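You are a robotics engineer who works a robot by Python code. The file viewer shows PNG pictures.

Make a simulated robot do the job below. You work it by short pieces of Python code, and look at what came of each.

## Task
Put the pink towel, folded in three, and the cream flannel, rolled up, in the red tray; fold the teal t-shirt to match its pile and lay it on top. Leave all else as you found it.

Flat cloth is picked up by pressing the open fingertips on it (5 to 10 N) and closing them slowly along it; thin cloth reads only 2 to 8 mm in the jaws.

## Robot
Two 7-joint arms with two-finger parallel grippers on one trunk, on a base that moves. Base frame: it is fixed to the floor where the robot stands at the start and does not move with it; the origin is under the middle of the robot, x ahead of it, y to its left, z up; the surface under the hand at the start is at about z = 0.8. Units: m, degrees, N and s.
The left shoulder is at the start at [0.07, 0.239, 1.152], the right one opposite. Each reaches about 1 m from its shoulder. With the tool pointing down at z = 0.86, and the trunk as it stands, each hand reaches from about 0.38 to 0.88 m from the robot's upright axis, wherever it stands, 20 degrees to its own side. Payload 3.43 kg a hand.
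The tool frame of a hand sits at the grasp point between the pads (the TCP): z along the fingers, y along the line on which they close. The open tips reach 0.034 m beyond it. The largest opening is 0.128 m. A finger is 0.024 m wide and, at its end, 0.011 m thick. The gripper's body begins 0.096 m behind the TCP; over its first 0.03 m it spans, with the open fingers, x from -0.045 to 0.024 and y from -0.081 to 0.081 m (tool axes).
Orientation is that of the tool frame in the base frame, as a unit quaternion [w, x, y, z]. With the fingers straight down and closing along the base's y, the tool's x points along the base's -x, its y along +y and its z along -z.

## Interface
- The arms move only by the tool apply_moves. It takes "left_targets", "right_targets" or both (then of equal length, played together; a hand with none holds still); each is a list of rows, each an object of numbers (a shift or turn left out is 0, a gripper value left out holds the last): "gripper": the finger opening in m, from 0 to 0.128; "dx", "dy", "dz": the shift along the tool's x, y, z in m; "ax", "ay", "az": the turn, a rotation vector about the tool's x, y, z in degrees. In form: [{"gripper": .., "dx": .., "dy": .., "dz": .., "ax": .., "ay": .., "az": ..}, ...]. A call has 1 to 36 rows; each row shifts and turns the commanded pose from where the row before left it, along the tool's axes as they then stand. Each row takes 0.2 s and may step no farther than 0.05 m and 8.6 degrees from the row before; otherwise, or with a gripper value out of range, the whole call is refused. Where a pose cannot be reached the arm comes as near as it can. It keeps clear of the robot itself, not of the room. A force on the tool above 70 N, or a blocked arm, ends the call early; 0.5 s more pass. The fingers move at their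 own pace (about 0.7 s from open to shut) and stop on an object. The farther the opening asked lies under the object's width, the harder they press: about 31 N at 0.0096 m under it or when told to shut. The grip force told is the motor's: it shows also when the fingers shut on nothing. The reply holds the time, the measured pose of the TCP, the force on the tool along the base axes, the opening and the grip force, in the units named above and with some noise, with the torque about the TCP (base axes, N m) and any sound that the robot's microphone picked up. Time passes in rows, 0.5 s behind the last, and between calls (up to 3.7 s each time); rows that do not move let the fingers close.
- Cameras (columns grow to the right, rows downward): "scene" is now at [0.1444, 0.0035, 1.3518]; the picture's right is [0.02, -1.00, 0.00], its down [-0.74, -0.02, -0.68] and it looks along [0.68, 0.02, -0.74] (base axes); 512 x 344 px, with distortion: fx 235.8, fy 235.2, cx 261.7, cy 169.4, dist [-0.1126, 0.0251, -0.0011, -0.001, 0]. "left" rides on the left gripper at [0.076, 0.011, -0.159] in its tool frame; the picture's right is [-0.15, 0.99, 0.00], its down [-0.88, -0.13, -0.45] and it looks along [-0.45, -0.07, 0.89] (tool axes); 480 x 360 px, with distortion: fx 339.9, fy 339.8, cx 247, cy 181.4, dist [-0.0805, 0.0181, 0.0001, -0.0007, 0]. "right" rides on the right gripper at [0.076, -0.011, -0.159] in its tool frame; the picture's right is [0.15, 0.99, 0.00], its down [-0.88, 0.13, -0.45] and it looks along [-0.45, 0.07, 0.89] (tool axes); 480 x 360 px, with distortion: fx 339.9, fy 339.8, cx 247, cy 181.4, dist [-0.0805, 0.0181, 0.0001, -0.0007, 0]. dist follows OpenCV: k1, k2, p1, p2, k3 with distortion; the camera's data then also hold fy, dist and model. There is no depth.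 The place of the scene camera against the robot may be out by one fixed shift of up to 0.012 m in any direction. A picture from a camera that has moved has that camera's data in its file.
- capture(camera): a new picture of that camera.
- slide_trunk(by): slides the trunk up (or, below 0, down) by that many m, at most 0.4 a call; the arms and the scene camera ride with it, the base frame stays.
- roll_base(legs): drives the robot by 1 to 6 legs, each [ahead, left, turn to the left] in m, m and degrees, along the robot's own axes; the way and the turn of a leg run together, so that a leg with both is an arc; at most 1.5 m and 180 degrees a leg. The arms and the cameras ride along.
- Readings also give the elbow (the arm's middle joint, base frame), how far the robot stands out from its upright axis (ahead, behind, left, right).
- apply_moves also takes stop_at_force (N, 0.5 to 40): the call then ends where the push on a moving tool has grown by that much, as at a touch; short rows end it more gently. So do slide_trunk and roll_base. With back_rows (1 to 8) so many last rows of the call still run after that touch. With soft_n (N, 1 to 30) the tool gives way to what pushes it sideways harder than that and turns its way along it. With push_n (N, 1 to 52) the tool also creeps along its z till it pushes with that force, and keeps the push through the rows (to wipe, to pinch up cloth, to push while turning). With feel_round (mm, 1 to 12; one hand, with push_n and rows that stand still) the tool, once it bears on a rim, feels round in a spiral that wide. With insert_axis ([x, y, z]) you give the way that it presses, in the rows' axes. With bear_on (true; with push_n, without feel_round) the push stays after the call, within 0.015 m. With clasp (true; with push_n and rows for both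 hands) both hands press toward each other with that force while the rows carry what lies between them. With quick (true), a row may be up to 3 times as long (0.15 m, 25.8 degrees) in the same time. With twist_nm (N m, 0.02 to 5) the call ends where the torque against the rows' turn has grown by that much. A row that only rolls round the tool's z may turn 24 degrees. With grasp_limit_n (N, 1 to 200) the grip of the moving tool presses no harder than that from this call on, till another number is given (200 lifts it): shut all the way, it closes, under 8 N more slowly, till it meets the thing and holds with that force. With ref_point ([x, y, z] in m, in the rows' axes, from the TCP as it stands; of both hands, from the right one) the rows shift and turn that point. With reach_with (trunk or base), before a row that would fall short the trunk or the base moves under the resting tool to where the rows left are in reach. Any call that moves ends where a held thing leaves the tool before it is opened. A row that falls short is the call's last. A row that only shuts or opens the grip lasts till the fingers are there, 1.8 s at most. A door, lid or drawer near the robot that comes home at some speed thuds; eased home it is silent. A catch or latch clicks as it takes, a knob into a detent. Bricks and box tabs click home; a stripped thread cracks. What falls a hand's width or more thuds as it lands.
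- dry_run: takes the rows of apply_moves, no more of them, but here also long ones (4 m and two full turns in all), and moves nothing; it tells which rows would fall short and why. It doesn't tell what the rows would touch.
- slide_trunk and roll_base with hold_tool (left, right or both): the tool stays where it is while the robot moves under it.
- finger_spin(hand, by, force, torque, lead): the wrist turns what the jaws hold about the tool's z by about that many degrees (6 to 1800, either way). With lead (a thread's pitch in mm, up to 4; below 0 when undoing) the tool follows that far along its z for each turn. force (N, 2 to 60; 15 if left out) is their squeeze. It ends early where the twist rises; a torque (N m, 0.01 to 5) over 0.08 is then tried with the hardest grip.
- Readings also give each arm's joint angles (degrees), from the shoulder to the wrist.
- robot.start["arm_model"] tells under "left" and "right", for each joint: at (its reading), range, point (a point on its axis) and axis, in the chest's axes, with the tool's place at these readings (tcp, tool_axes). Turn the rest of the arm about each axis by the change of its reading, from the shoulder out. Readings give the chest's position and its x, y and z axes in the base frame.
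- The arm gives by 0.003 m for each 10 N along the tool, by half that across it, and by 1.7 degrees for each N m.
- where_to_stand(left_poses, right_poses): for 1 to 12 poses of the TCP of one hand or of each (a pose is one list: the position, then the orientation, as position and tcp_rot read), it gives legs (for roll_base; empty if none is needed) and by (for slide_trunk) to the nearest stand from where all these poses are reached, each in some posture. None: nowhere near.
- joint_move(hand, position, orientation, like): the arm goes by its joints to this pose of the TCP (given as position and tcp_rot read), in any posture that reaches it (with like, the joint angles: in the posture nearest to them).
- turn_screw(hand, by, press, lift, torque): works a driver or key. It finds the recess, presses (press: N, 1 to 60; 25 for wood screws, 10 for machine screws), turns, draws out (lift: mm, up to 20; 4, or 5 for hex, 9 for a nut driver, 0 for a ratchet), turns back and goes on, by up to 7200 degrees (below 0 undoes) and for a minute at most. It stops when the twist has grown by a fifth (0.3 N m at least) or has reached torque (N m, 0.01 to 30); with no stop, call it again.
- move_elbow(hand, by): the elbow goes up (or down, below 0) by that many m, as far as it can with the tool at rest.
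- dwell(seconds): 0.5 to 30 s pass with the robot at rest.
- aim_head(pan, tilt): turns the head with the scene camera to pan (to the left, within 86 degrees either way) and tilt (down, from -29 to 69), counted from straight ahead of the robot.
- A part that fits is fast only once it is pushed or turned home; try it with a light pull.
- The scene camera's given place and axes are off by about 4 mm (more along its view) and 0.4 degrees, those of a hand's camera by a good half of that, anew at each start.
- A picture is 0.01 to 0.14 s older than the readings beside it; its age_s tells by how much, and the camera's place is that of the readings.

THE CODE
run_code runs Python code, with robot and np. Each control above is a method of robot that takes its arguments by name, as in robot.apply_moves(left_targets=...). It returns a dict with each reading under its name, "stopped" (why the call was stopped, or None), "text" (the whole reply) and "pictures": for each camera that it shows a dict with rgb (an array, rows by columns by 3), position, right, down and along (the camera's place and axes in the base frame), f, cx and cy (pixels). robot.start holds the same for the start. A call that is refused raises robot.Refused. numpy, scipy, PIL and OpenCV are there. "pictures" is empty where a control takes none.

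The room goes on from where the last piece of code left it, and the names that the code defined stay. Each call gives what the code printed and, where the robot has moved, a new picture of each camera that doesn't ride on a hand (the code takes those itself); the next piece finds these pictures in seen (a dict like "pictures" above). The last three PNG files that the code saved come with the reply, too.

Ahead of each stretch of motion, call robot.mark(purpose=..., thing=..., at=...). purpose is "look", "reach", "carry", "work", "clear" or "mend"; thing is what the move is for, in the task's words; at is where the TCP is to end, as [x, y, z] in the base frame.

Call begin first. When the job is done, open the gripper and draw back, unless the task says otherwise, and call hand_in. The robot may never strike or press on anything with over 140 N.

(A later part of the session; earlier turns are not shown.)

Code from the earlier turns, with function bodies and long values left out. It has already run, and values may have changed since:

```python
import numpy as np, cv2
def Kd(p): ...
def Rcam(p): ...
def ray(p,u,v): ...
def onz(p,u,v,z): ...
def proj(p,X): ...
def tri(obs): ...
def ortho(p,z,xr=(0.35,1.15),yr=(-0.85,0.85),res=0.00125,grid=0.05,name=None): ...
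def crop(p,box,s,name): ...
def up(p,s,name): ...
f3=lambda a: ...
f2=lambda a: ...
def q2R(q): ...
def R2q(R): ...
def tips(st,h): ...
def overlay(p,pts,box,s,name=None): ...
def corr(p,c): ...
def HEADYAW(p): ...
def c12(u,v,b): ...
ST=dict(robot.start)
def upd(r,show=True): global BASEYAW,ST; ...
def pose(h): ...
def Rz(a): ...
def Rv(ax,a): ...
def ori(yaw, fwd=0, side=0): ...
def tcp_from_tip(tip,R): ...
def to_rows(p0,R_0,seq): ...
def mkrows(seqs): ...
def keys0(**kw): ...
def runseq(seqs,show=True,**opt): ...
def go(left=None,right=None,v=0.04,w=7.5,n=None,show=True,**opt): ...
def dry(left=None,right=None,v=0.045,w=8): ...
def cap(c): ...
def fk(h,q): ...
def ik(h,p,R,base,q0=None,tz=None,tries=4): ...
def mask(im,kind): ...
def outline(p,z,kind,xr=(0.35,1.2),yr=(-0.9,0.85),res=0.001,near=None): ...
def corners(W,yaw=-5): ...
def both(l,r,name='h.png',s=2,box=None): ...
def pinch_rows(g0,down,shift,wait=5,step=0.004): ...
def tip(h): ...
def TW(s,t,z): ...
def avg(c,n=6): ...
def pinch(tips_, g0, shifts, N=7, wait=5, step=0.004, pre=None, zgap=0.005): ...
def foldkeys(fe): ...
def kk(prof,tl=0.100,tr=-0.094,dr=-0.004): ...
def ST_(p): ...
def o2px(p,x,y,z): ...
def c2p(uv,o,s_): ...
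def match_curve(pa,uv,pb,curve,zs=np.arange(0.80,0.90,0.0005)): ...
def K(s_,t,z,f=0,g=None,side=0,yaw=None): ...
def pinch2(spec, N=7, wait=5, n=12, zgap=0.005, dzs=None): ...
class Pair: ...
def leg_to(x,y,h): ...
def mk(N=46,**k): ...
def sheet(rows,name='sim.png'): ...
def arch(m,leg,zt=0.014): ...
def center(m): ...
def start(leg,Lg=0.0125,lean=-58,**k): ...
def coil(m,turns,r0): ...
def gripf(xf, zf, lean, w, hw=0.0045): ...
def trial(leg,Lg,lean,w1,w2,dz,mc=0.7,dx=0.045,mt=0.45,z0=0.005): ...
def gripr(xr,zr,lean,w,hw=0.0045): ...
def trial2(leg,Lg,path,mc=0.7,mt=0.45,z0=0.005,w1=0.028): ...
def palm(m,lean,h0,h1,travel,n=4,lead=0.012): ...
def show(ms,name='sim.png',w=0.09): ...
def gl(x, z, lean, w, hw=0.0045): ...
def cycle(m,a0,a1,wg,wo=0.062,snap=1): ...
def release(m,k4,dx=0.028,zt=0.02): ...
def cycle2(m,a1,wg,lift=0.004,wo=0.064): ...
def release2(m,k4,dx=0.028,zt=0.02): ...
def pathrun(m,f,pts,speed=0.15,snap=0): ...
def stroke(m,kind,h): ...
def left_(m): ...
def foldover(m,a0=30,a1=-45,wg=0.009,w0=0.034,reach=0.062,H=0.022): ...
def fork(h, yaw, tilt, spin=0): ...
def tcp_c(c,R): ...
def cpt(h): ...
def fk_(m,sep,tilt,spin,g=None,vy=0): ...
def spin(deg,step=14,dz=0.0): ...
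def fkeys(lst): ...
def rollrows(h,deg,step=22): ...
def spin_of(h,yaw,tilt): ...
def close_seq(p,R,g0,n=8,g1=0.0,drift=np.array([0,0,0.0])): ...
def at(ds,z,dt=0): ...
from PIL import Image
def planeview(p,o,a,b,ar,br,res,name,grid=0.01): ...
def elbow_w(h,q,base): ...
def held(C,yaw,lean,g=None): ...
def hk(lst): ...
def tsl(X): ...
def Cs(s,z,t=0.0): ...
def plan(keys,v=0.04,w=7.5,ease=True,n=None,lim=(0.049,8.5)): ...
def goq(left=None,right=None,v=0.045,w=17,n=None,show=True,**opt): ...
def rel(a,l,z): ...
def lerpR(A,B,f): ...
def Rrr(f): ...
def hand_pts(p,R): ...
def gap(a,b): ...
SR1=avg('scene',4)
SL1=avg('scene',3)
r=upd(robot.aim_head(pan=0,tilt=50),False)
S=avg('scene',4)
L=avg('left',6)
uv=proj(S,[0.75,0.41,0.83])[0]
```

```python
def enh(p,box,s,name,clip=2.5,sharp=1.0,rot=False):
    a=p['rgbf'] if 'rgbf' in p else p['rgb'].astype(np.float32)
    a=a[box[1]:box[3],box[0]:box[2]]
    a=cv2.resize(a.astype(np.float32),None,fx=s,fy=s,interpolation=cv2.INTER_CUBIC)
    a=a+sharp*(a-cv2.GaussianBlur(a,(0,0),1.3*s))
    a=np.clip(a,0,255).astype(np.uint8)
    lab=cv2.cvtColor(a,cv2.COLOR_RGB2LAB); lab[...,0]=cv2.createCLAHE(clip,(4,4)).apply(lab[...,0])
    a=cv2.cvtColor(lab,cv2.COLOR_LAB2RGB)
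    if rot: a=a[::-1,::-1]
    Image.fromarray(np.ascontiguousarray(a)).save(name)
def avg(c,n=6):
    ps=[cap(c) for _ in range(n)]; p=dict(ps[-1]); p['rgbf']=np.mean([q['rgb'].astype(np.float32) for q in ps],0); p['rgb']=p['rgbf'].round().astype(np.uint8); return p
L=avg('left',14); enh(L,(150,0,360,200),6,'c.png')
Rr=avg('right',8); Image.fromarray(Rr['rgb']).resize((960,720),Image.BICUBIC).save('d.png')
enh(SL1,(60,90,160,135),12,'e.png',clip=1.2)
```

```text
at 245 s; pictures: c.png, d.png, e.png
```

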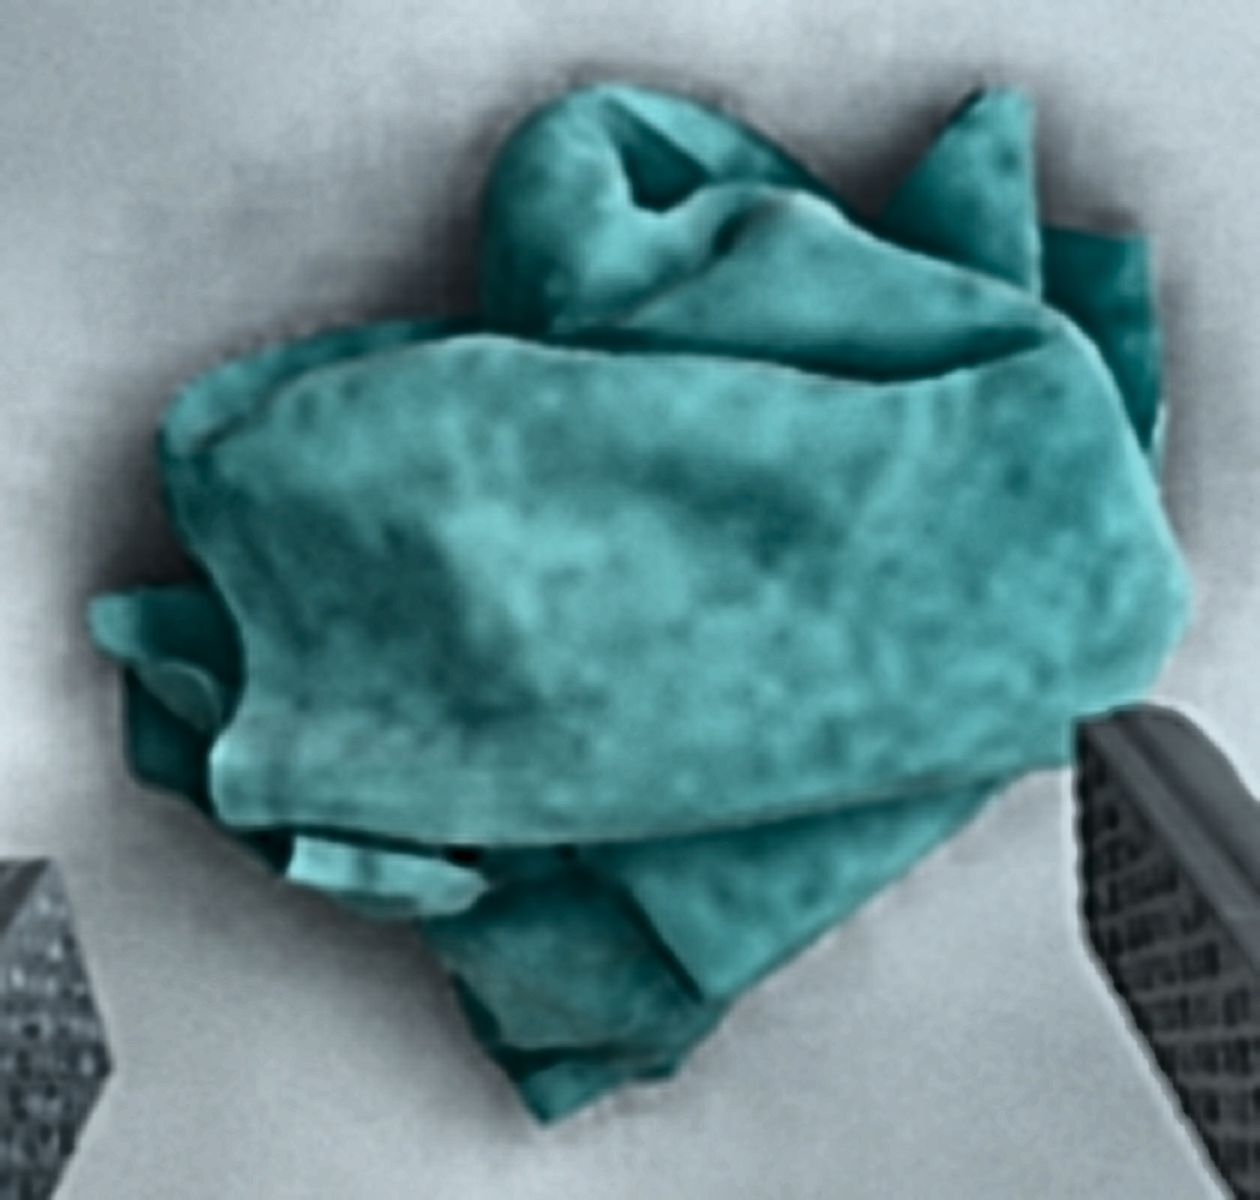

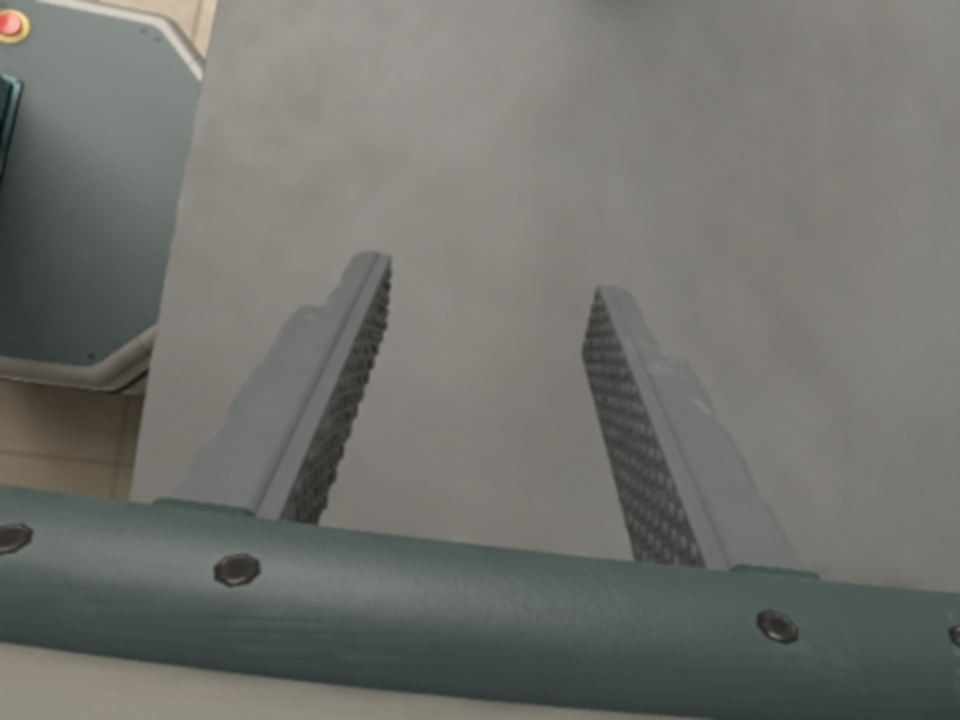

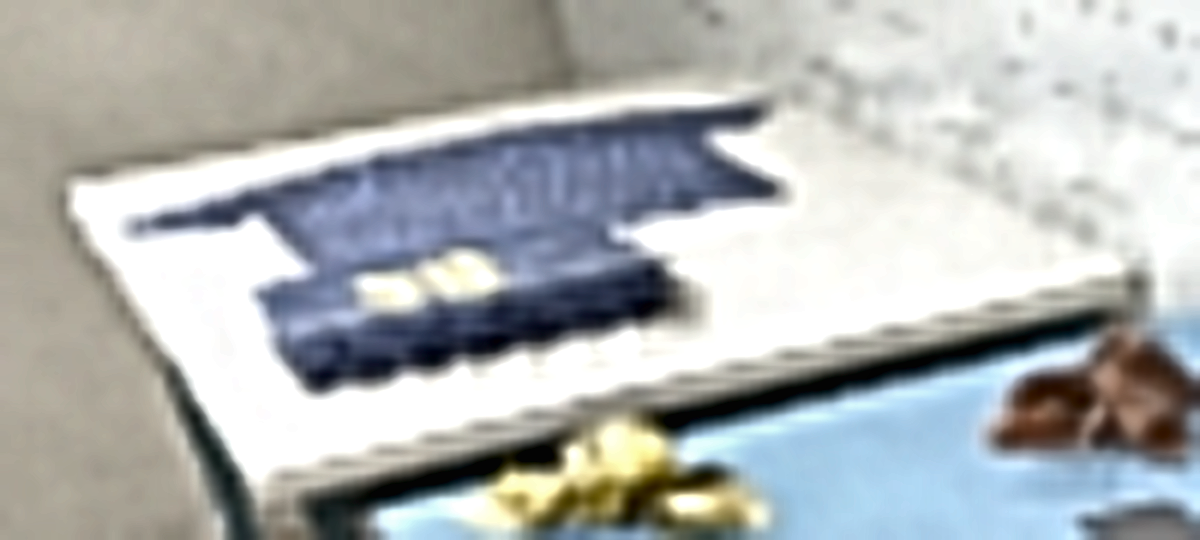

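```python
def Lp(x,y): return (150+x/6-0.42,y/6-0.42)
def Sp(x,y): return (142+x/11-0.45,167+y/11-0.45)
pts={'A':((215,815),(885,452)),'B':((290,872),(835,410)),'B2':((485,885),(750,397)),'C':((160,430),(870,705)),'D':((92,615),(970,600)),'far':((545,1120),(800,243)),'near1':((1005,92),(350,820)),'near2':((1147,235),(287,720)),'blob':((610,88),(575,855)),'leftend':((1190,600),(298,505))}
P3={}
for k,(a,b) in pts.items():
    X,e=tri([(L,*Lp(*a)),(S,*Sp(*b))]); P3[k]=X; print(k,np.round(X,3),e)
```

```text
A [0.74  0.323 0.86 ] [array([-0. ,  0.6]), array([-0. ,  0.2])]
B [0.749 0.336 0.872] [array([-0. ,  0.3]), array([-0. ,  0.1])]
B2 [0.773 0.366 0.848] [array([ 0. , -0.5]), array([ 0.1, -0.2])]
C [0.677 0.332 0.826] [array([ 0.3, -1. ]), array([ 0.2, -0.3])]
D [0.711 0.303 0.819] [array([-0.1,  0.4]), array([-0. ,  0.1])]
far [0.851 0.357 0.818] [array([-0. , -0.3]), array([ 0. , -0.1])]
near1 [0.667 0.494 0.795] [array([-0.7,  0.8]), array([-0.3,  0.2])]
near2 [0.696 0.514 0.805] [array([-1. ,  1.1]), array([-0.4,  0.2])]
blob [0.648 0.424 0.8  ] [array([-0.6,  1. ]), array([-0.3,  0.3])]
leftend [0.761 0.512 0.825] [array([-0. ,  0.1]), array([-0.,  0.])]
at 245 s; pictures: none, as the robot has not moved
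```

```python
Rg=fork('right',-6,32,90); print(np.round(Rg,2))
tg=np.array([0.735,0.262,0.892])
pr,Rr_=pose('right')
k=[(pr*0.45+tcp_from_tip(tg,Rg)*0.55+[0,0,0.01],lerpR(Rr_,Rg,0.6),None),(tcp_from_tip(tg,Rg),Rg,0.045)]
d=dry(right=k)
sq=plan(keys0(right=k),0.04,12,lim=(0.14,25))
print([round(gap(pose('left'),b),3) for b in sq['right']])
if 'every row' in d['text']:
    robot.mark(purpose='reach',thing='teal t-shirt',at=[0.735,0.31,0.87])
    r=runseq(sq,quick=True)
    Rr=avg('right',10); enh(Rr,(60,0,420,270),4,'c.png',clip=2)
```

```text
[[ 0.99 -0.06  0.09]
 [-0.1  -0.53  0.84]
 [ 0.   -0.85 -0.53]]
13 rows: every row is in reach
[np.float64(0.32), np.float64(0.296), np.float64(0.275), np.float64(0.255), np.float64(0.239), np.float64(0.213), np.float64(0.192), np.float64(0.176), np.float64(0.166), np.float64(0.158), np.float64(0.156)]
t 248.6 stopped: None
  left [0.6831, 0.4066, 1.0511] F [-0.1, 0.6, 0.6] w 0.0996 g 0.0 q [92.7, 47.6, -101.0, 134.3, -103.2, 81.8, -92.1]
  right [0.7321, 0.2331, 0.91] F [4.6, 2.0, 2.2] w 0.0448 g 0.1 q [39.9, 30.5, -62.3, 98.7, -91.7, 47.6, 40.8]
  extra {"right joints allow a turn about the tool's z of": [130.0, -210.0]}
at 249 s; pictures: scene, c.png
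```

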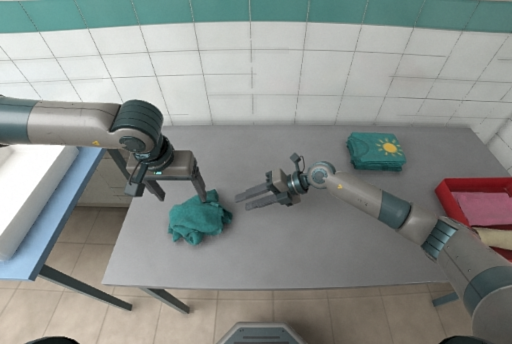

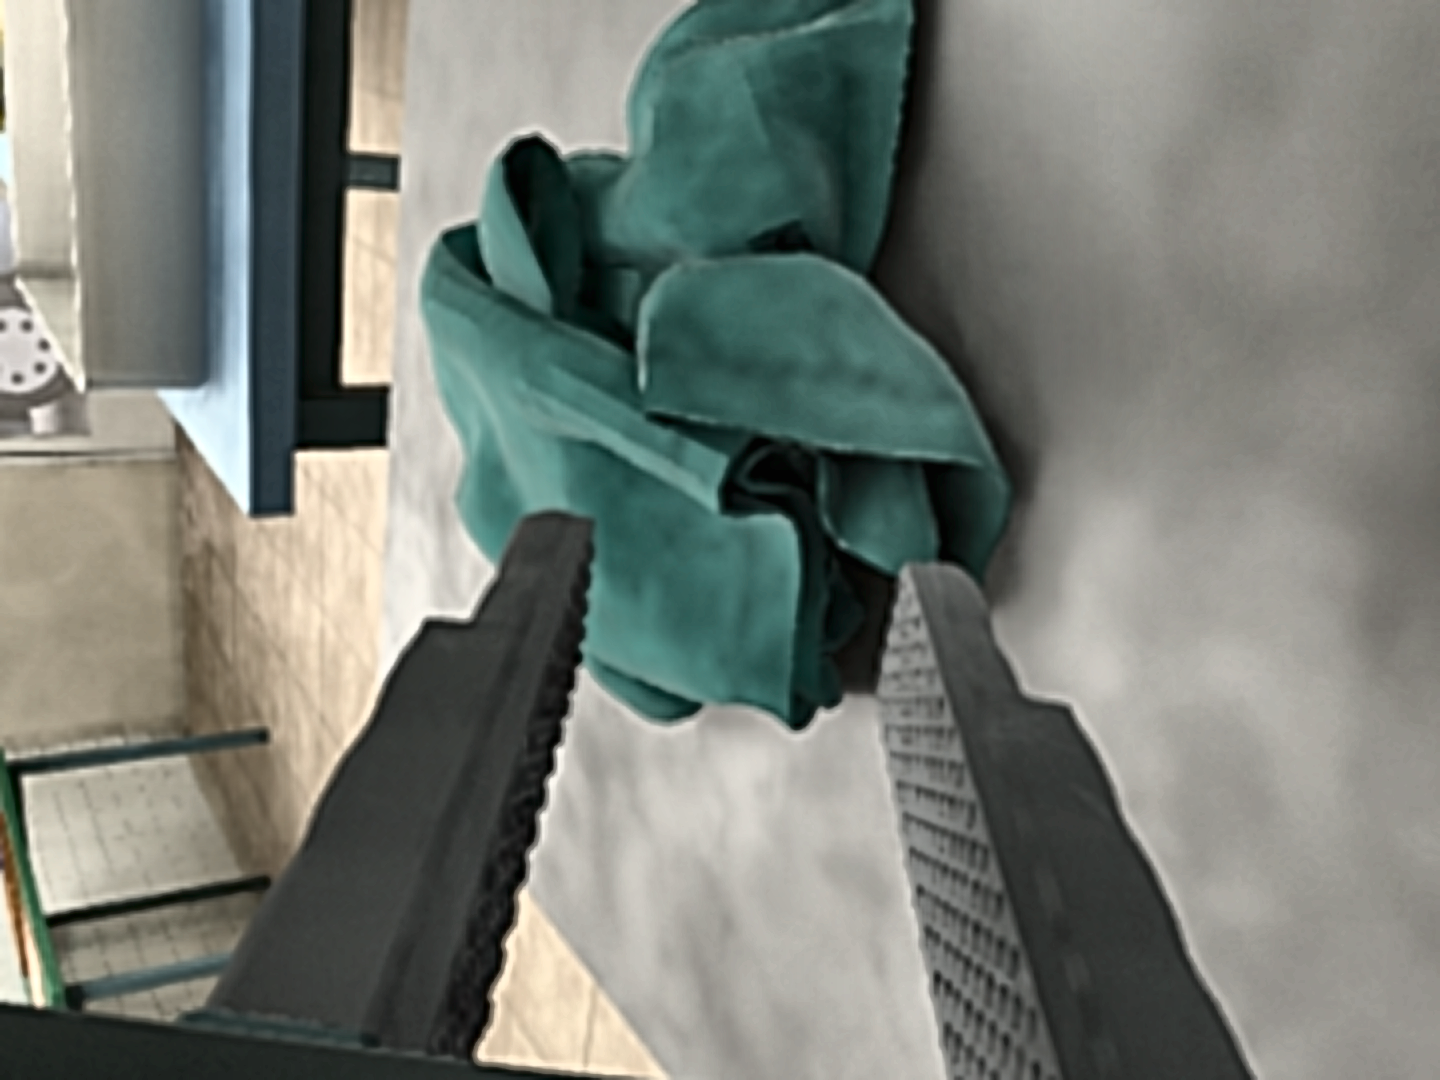

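```python
Rr=avg('right',16)
def enh2(p,box,s,name,gam=0.55,rot=0,sharp=0.8):
    a=(p['rgbf'] if 'rgbf' in p else p['rgb'].astype(np.float32))[box[1]:box[3],box[0]:box[2]]
    a=cv2.resize(a.astype(np.float32),None,fx=s,fy=s,interpolation=cv2.INTER_CUBIC)
    a=a+sharp*(a-cv2.GaussianBlur(a,(0,0),1.3*s))
    g=a[...,1]; hi=np.percentile(g[(a[...,1]-a[...,0])>12],99.5) if ((a[...,1]-a[...,0])>12).sum()>100 else 255
    a=np.clip(a/hi,0,1)**gam*255
    a=np.rot90(a.astype(np.uint8),rot)
    Image.fromarray(np.ascontiguousarray(a)).save(name)
enh2(Rr,(190,50,330,190),8,'c.png',rot=-1)
enh2(Rr,(150,0,330,200),6,'d.png',rot=-1,gam=0.8)
```

```text
at 249 s; pictures: c.png, d.png
```

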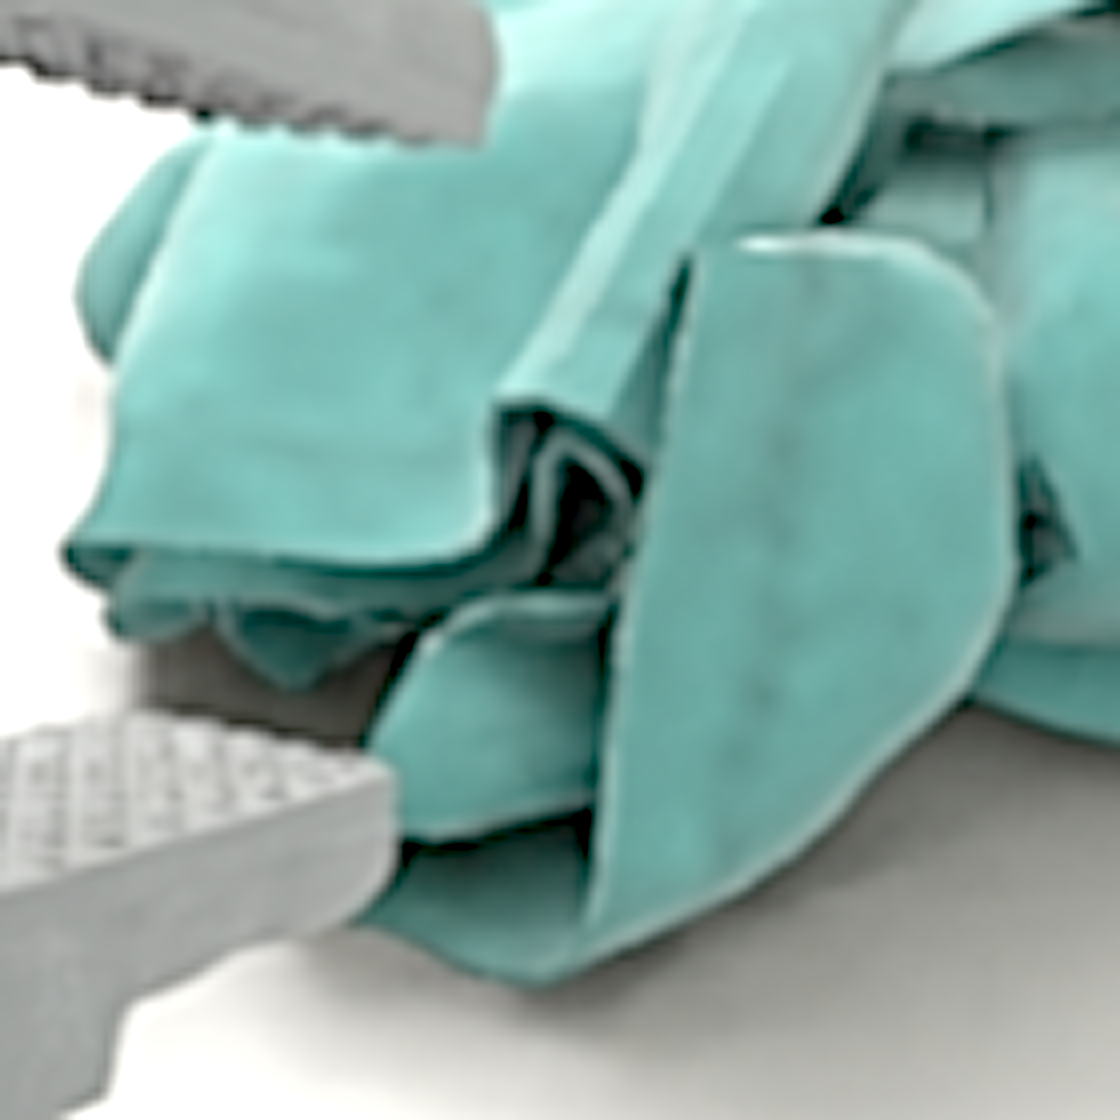

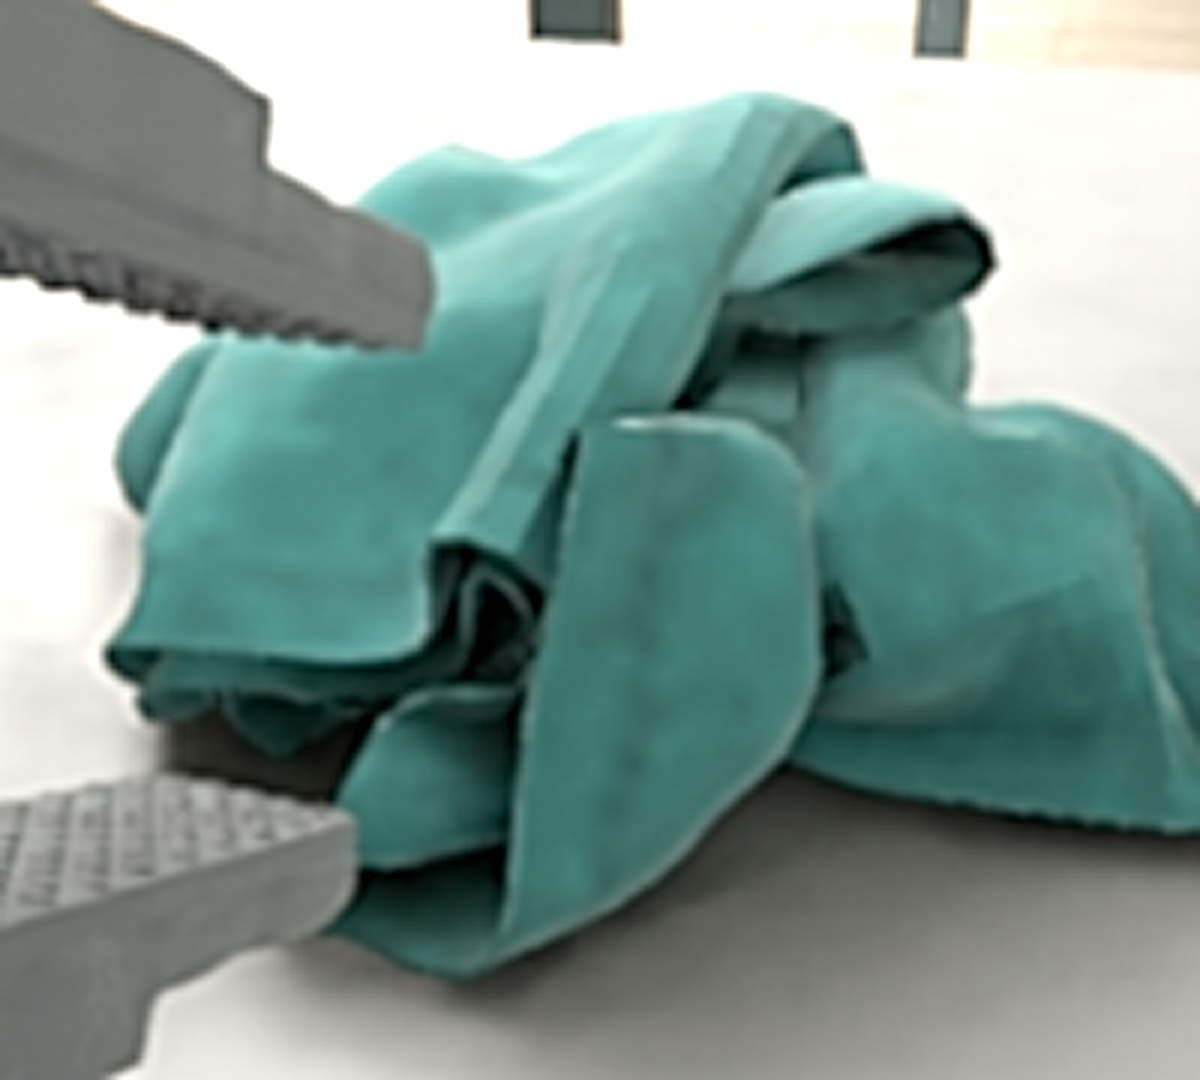

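```python
R_prev=Rr
def Rc(x,y,box=(150,0,330,200),s=6):  # from rot=-1 crop px to picture px
    H=(box[3]-box[1])*s
    return (box[0]+y/s-0.42, box[1]+(H-x)/s-0.58)
for nm,a,b in [('C',(110,655),(160,430)),('A',(435,545),(215,815)),('B',(580,432),(290,872))]:
    print(nm,tri([(Rr,*Rc(*a)),(L,*Lp(*b))]))
for nm,a in [('c2',(145,712)),('c3',(272,752)),('c4',(225,700))]:
    print(nm,[np.round(onz(Rr,*Rc(*a),z),3) for z in (0.803,0.81,0.82)])
Rg=fork('right',-6,28,90)
tg=np.array([0.688,0.283,0.852])
robot.mark(purpose='reach',thing='teal t-shirt',at=[0.69,0.32,0.84])
r=go(right=[(tcp_from_tip(tg,Rg),Rg,0.05)],v=0.03)
Rr=avg('right',16); enh2(Rr,(150,20,330,220),6,'d.png',rot=-1,gam=0.6)
```

```text
C (array([0.67717492, 0.33180402, 0.82850373]), [array([-0. , -0.1]), array([-0., -0.])])
A (array([0.73547545, 0.32305015, 0.86127587]), [array([-1.6, -4.2]), array([-2.1, -2.5])])
B (array([0.74915406, 0.33620744, 0.87079792]), [array([-0.1, -0.2]), array([-0.1, -0.1])])
c2 [array([0.672, 0.351, 0.803]), array([0.677, 0.342, 0.81 ]), array([0.683, 0.33 , 0.82 ])]
c3 [array([0.697, 0.345, 0.803]), array([0.7  , 0.336, 0.81 ]), array([0.705, 0.324, 0.82 ])]
c4 [array([0.685, 0.357, 0.803]), array([0.689, 0.348, 0.81 ]), array([0.694, 0.335, 0.82 ])]
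t 249.7 stopped: None
  left [0.6831, 0.4067, 1.0512] F [-0.1, 0.8, 0.5] w 0.0996 g 0.0 q [92.7, 47.6, -101.0, 134.3, -103.1, 81.8, -92.1]
  right [0.6847, 0.2527, 0.8686] F [5.7, 2.4, 2.2] w 0.0498 g 0.0 q [32.1, 30.3, -62.7, 99.8, -91.6, 41.6, 34.9]
  extra {"right joints allow a turn about the tool's z of": [130.0, -200.0]}
at 250 s; pictures: scene, d.png
```

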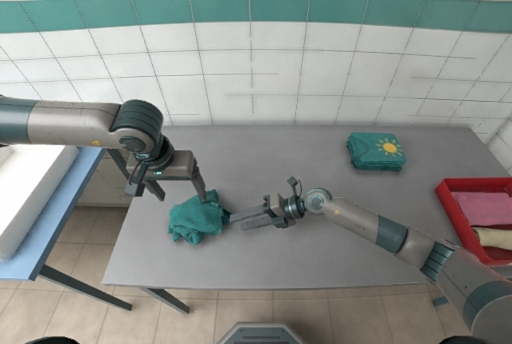

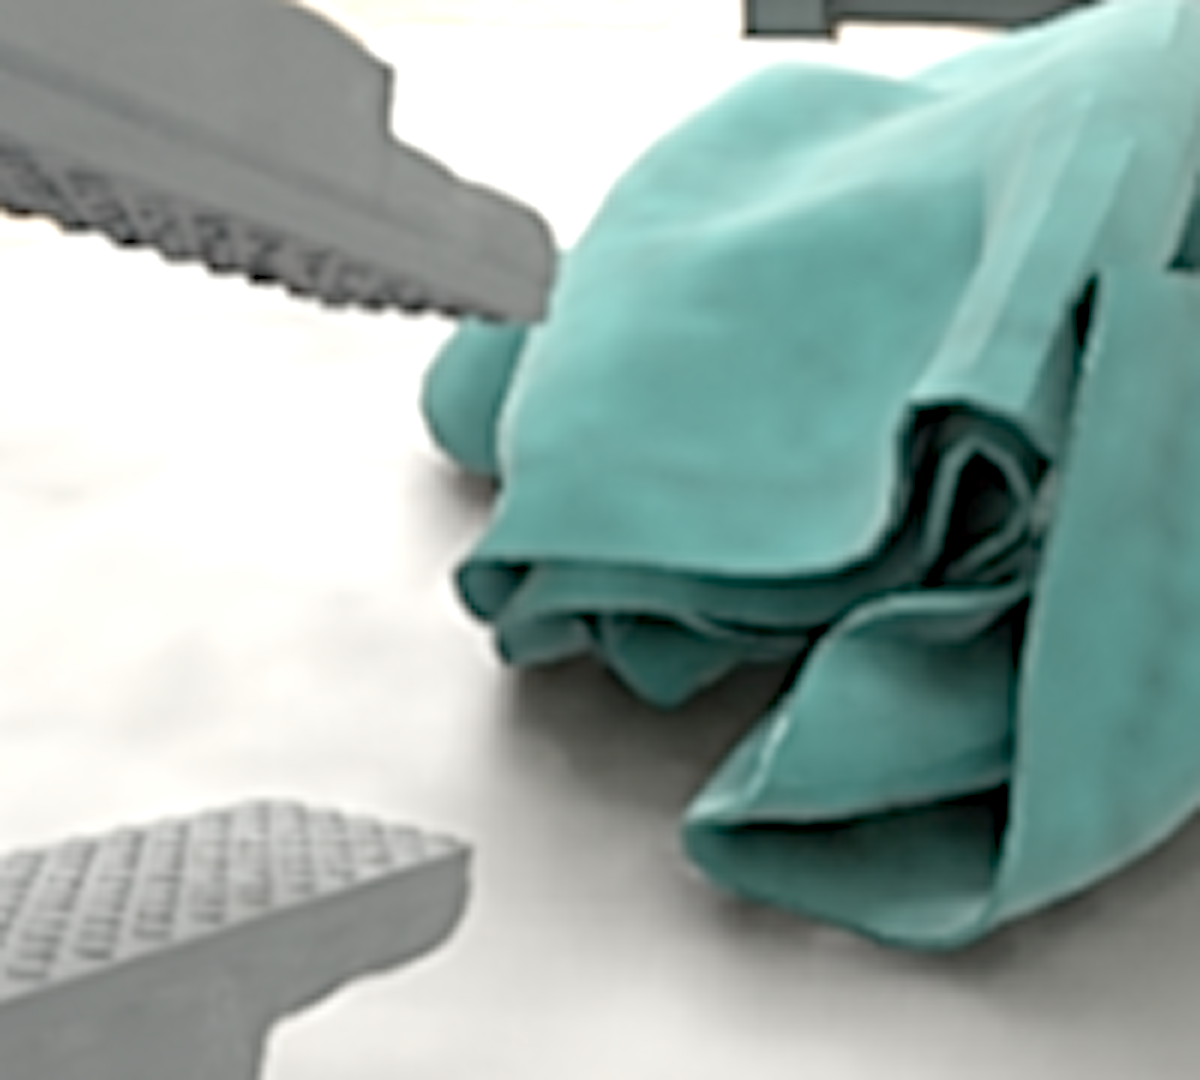

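```python
b2=(150,20,330,220)
for nm,a,b in [('D',(685,825),None),('lowbend',(950,945),(470,975)),('ridge',(860,602),(432,692)),('upedge',(1008,780),(505,838)),('A',(915,402),(435,545)),('c3',(665,705),(272,752)),('c2',(505,662),(145,712)),('edge_mid',(850,565),(400,655))]:
    obs=[(Rr,*Rc(*a,box=b2))]
    if b: obs.append((R_prev,*Rc(*b)))
    if nm=='D': obs+= [(L,*Lp(90,608)),(S,*Sp(970,605))]
    if nm=='lowbend': obs+= [(L,*Lp(130,775))]
    print(nm,tri(obs))
ortho(L,0.82,(0.66,0.80),(0.27,0.39),0.00015,0.01,name='o.png');
```

```text
D (array([0.71079496, 0.30251585, 0.81440815]), [array([-0.8, -0.3]), array([0.6, 0.4]), array([0.3, 0.2])])
lowbend (array([0.74347417, 0.2938526 , 0.81082231]), [array([-1.8, -4.2]), array([-0., -2.]), array([-2.1, -2.9])])
ridge (array([0.72591325, 0.33754465, 0.8248082 ]), [array([ 0.8, -0.6]), array([-0.7,  0.5])])
upedge (array([0.74450334, 0.30667132, 0.823268  ]), [array([-1.2,  0.7]), array([ 1. , -0.5])])
A (array([0.73133733, 0.32532928, 0.85801276]), [array([ 0.1, -0.1]), array([-0.1,  0. ])])
c3 (array([0.70105707, 0.33572165, 0.80928236]), [array([-1.1,  0.7]), array([ 0.9, -0.6])])
c2 (array([0.67821948, 0.34020234, 0.81043084]), [array([-1.2,  0.9]), array([ 1. , -0.8])])
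edge_mid (array([0.72430628, 0.33032937, 0.83490963]), [array([-0.7,  0.5]), array([ 0.6, -0.4])])
at 250 s; pictures: o.png
```

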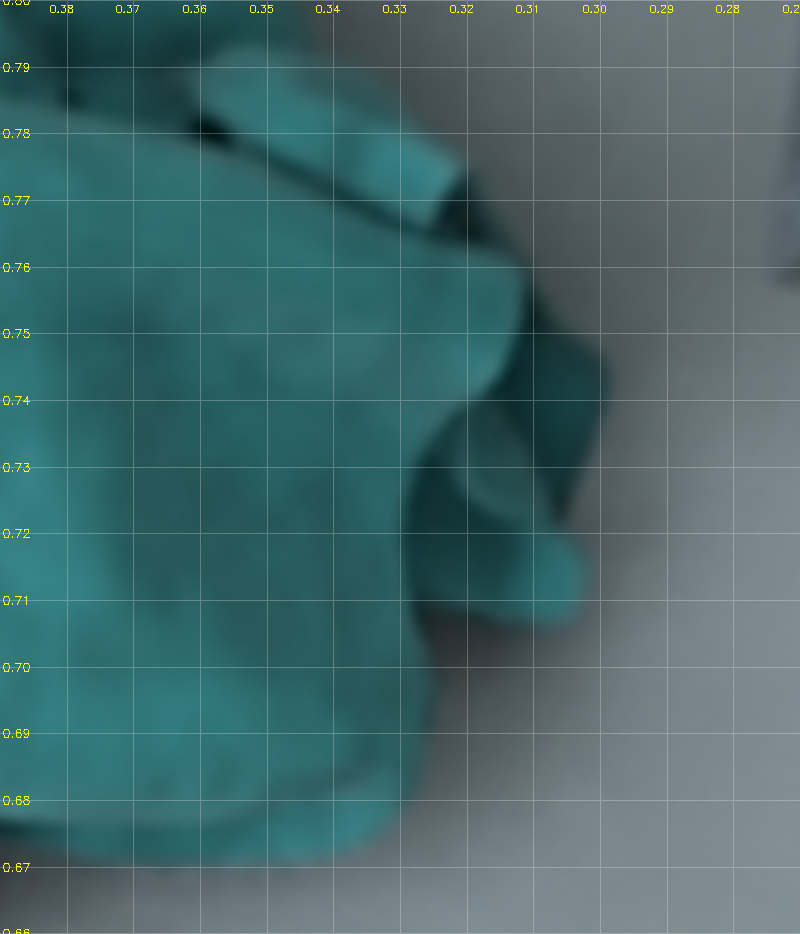

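```python
Rg=fork('right',-2,60,180); print(np.round(Rg,2))
tg=np.array([0.7195,0.3185,0.8105])
pr,Rr_=pose('right')
pre=tcp_from_tip(tg-0.028*Rg[:,2],Rg)
k=[((pr+pre)/2+[0,-0.012,0.012],lerpR(Rr_,Rg,0.55),None),(pre,Rg,0.038)]
d=dry(right=k+[(tcp_from_tip(tg,Rg),Rg)])
sq=plan(keys0(right=k),0.03,14,lim=(0.14,25))
print([round(gap(pose('left'),b),3) for b in sq['right']],[np.round(b[0]+0.034*b[1][:,2],3) for b in sq['right']])
if 'every row' in d['text']:
    robot.mark(purpose='reach',thing='teal t-shirt',at=[float(v) for v in tcp_from_tip(tg,Rg)])
    r=runseq(sq,quick=True)
    Rr=avg('right',6); L=avg('left',6); enh2(Rr,(140,40,380,260),5,'d.png',rot=2,gam=0.6); enh2(L,(110,40,290,200),6,'c.png',rot=2,gam=0.7)
```

```text
[[-0.03 -1.    0.02]
 [-0.87  0.03  0.5 ]
 [-0.5  -0.   -0.87]]
13 rows: every row is in reach
[np.float64(0.165), np.float64(0.161), np.float64(0.156), np.float64(0.153), np.float64(0.153), np.float64(0.149), np.float64(0.133), np.float64(0.119), np.float64(0.114)] [array([0.69 , 0.282, 0.855]), array([0.695, 0.281, 0.856]), array([0.7  , 0.281, 0.856]), array([0.704, 0.281, 0.855]), array([0.708, 0.282, 0.853]), array([0.712, 0.286, 0.849]), array([0.715, 0.294, 0.843]), array([0.718, 0.301, 0.837]), array([0.719, 0.305, 0.835])]
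t 252.1 stopped: None
  left [0.6831, 0.4071, 1.0511] F [-0.2, 0.3, 0.2] w 0.0996 g 0.0 q [92.8, 47.6, -100.9, 134.4, -103.1, 81.9, -92.1]
  right [0.7181, 0.2881, 0.864] F [2.5, 0.8, 1.6] w 0.0378 g 0.0 q [38.4, 13.2, -58.1, 97.1, -124.5, 80.2, 148.3]
  extra {"right joints allow a turn about the tool's z of": [40.0, -340.0]}
at 252 s; pictures: scene, d.png, c.png
```

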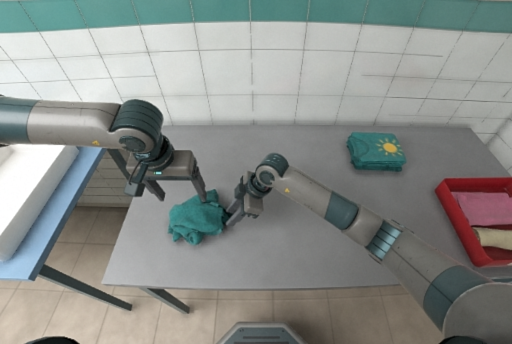

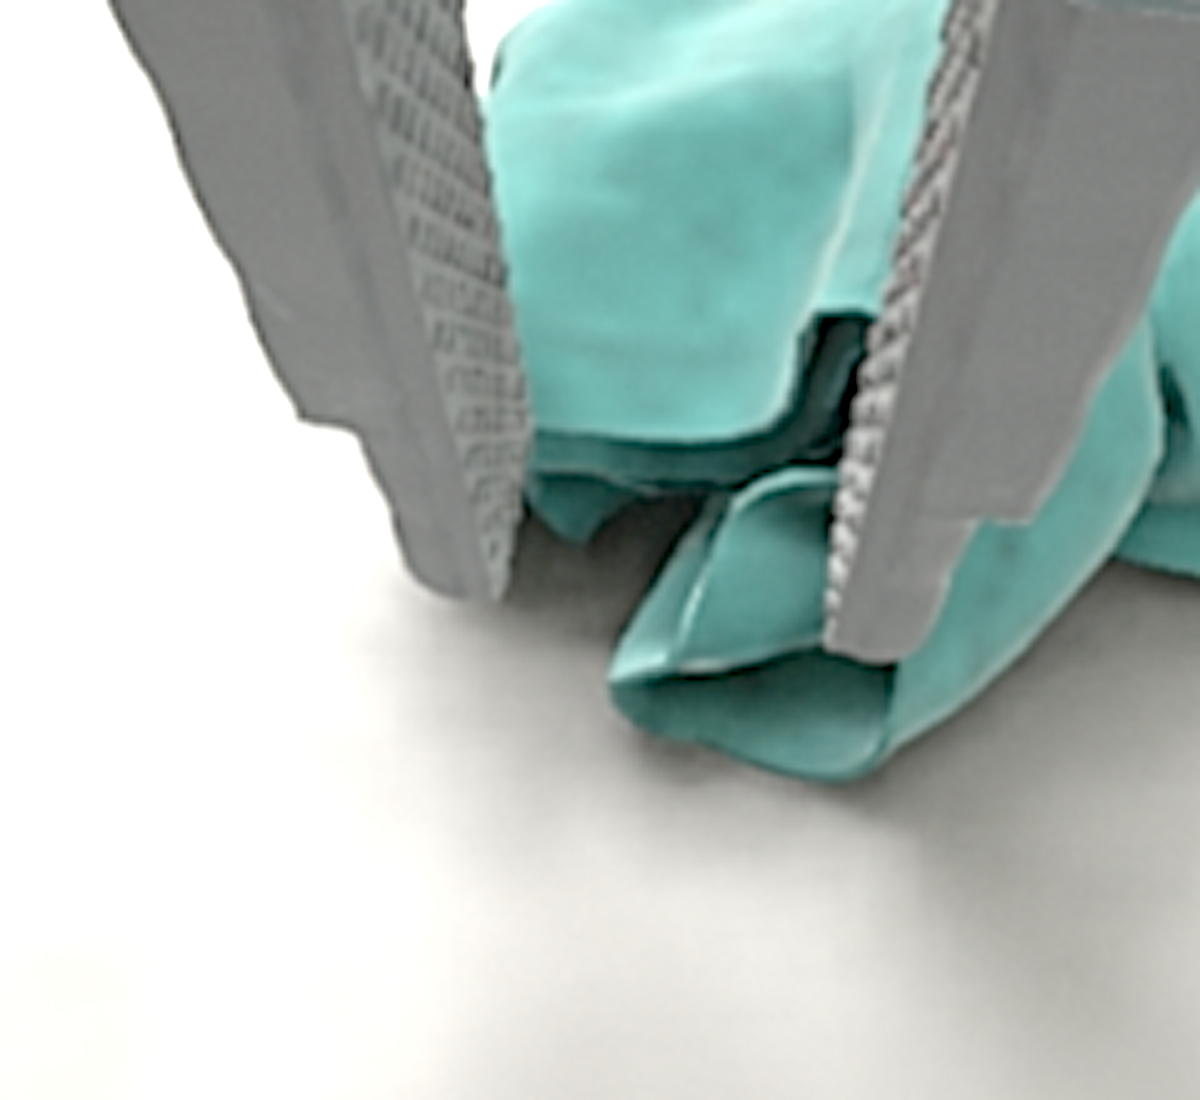

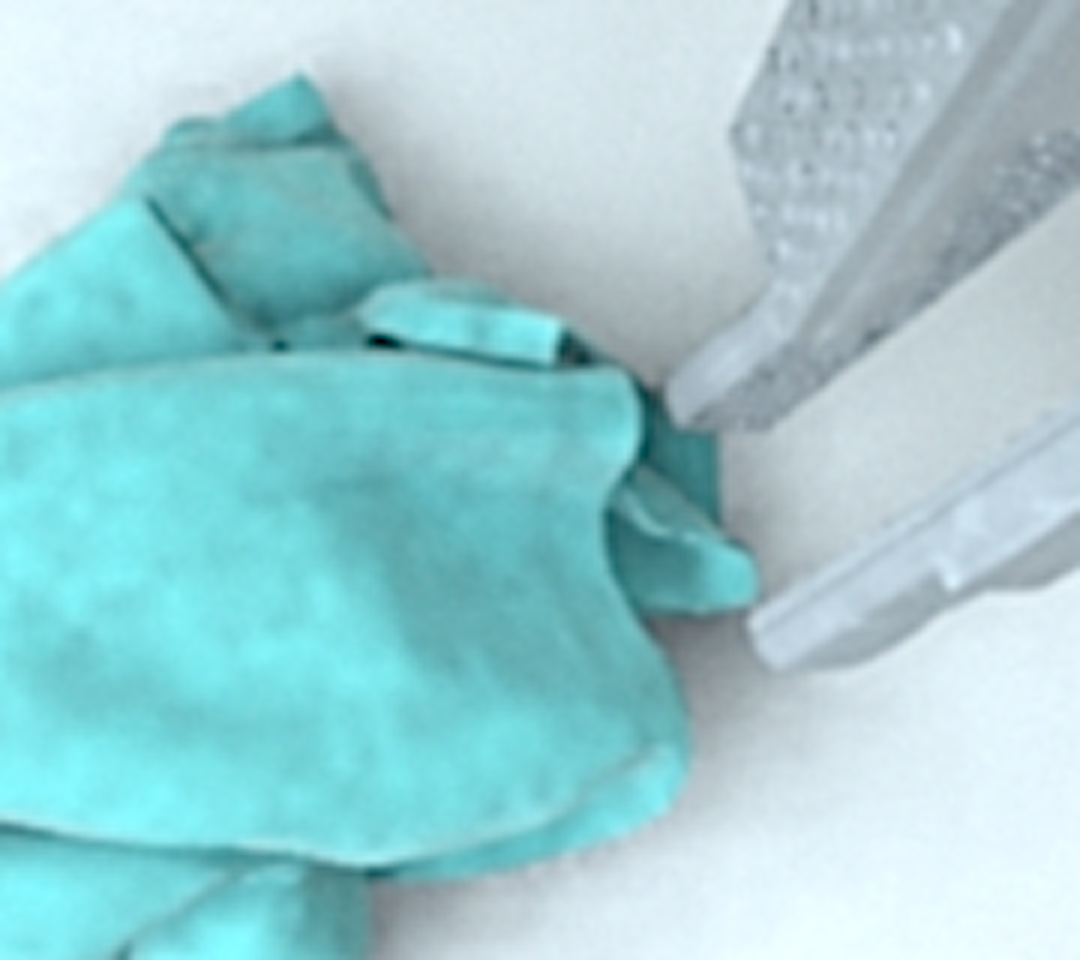

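```python
tg=np.array([0.720,0.3195,0.8075])
pg=tcp_from_tip(tg,Rg); pr,_=pose('right')
seq=[(pr+(pg-pr)*f,Rg,None) for f in (0.3,0.6,0.8,0.9,1.0)]
r=runseq({'right':seq},stop_at_force=6); print(tip('right'))
p,R=pose('right'); p=p+[0,0,-0.0012]
seq=[(p+np.array([-0.013,0,0])*i/9,Rg,0.038*(1-i/9)) for i in range(1,10)]; seq.append((seq[-1][0],Rg,None))
r=runseq({'right':seq}); print(tip('right'))
Rr=avg('right',6); L=avg('left',6); enh2(Rr,(140,40,380,260),5,'d.png',rot=2,gam=0.6); enh2(L,(110,40,290,200),6,'c.png',rot=2,gam=0.7)
```

```text
t 253.8 stopped: None
  left [0.6832, 0.4073, 1.051] F [0.1, 0.4, 0.5] w 0.0996 g 0.1 q [92.8, 47.6, -100.9, 134.3, -103.1, 81.8, -92.1]
  right [0.7192, 0.3026, 0.838] F [2.8, 0.9, 2.3] w 0.0378 g 0.0 q [37.0, 11.4, -58.9, 93.1, -125.8, 77.2, 146.6]
  extra {"right joints allow a turn about the tool's z of": [50.0, -340.0]}
[0.71986645 0.31967558 0.80860646]
t 255.9 stopped: None
  left [0.6831, 0.4072, 1.0511] F [-0.3, 0.3, 0.5] w 0.0996 g 0.0 q [92.8, 47.6, -100.9, 134.3, -103.1, 81.8, -92.1]
  right [0.7083, 0.3037, 0.8374] F [3.6, 0.6, 4.5] w 0.0034 g 3.5 q [36.2, 11.9, -59.3, 94.9, -126.6, 77.3, 147.0]
  extra {"right joints allow a turn about the tool's z of": [50.0, -360.0]}
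[0.7089343  0.32078039 0.80800854]
at 256 s; pictures: scene, d.png, c.png
```

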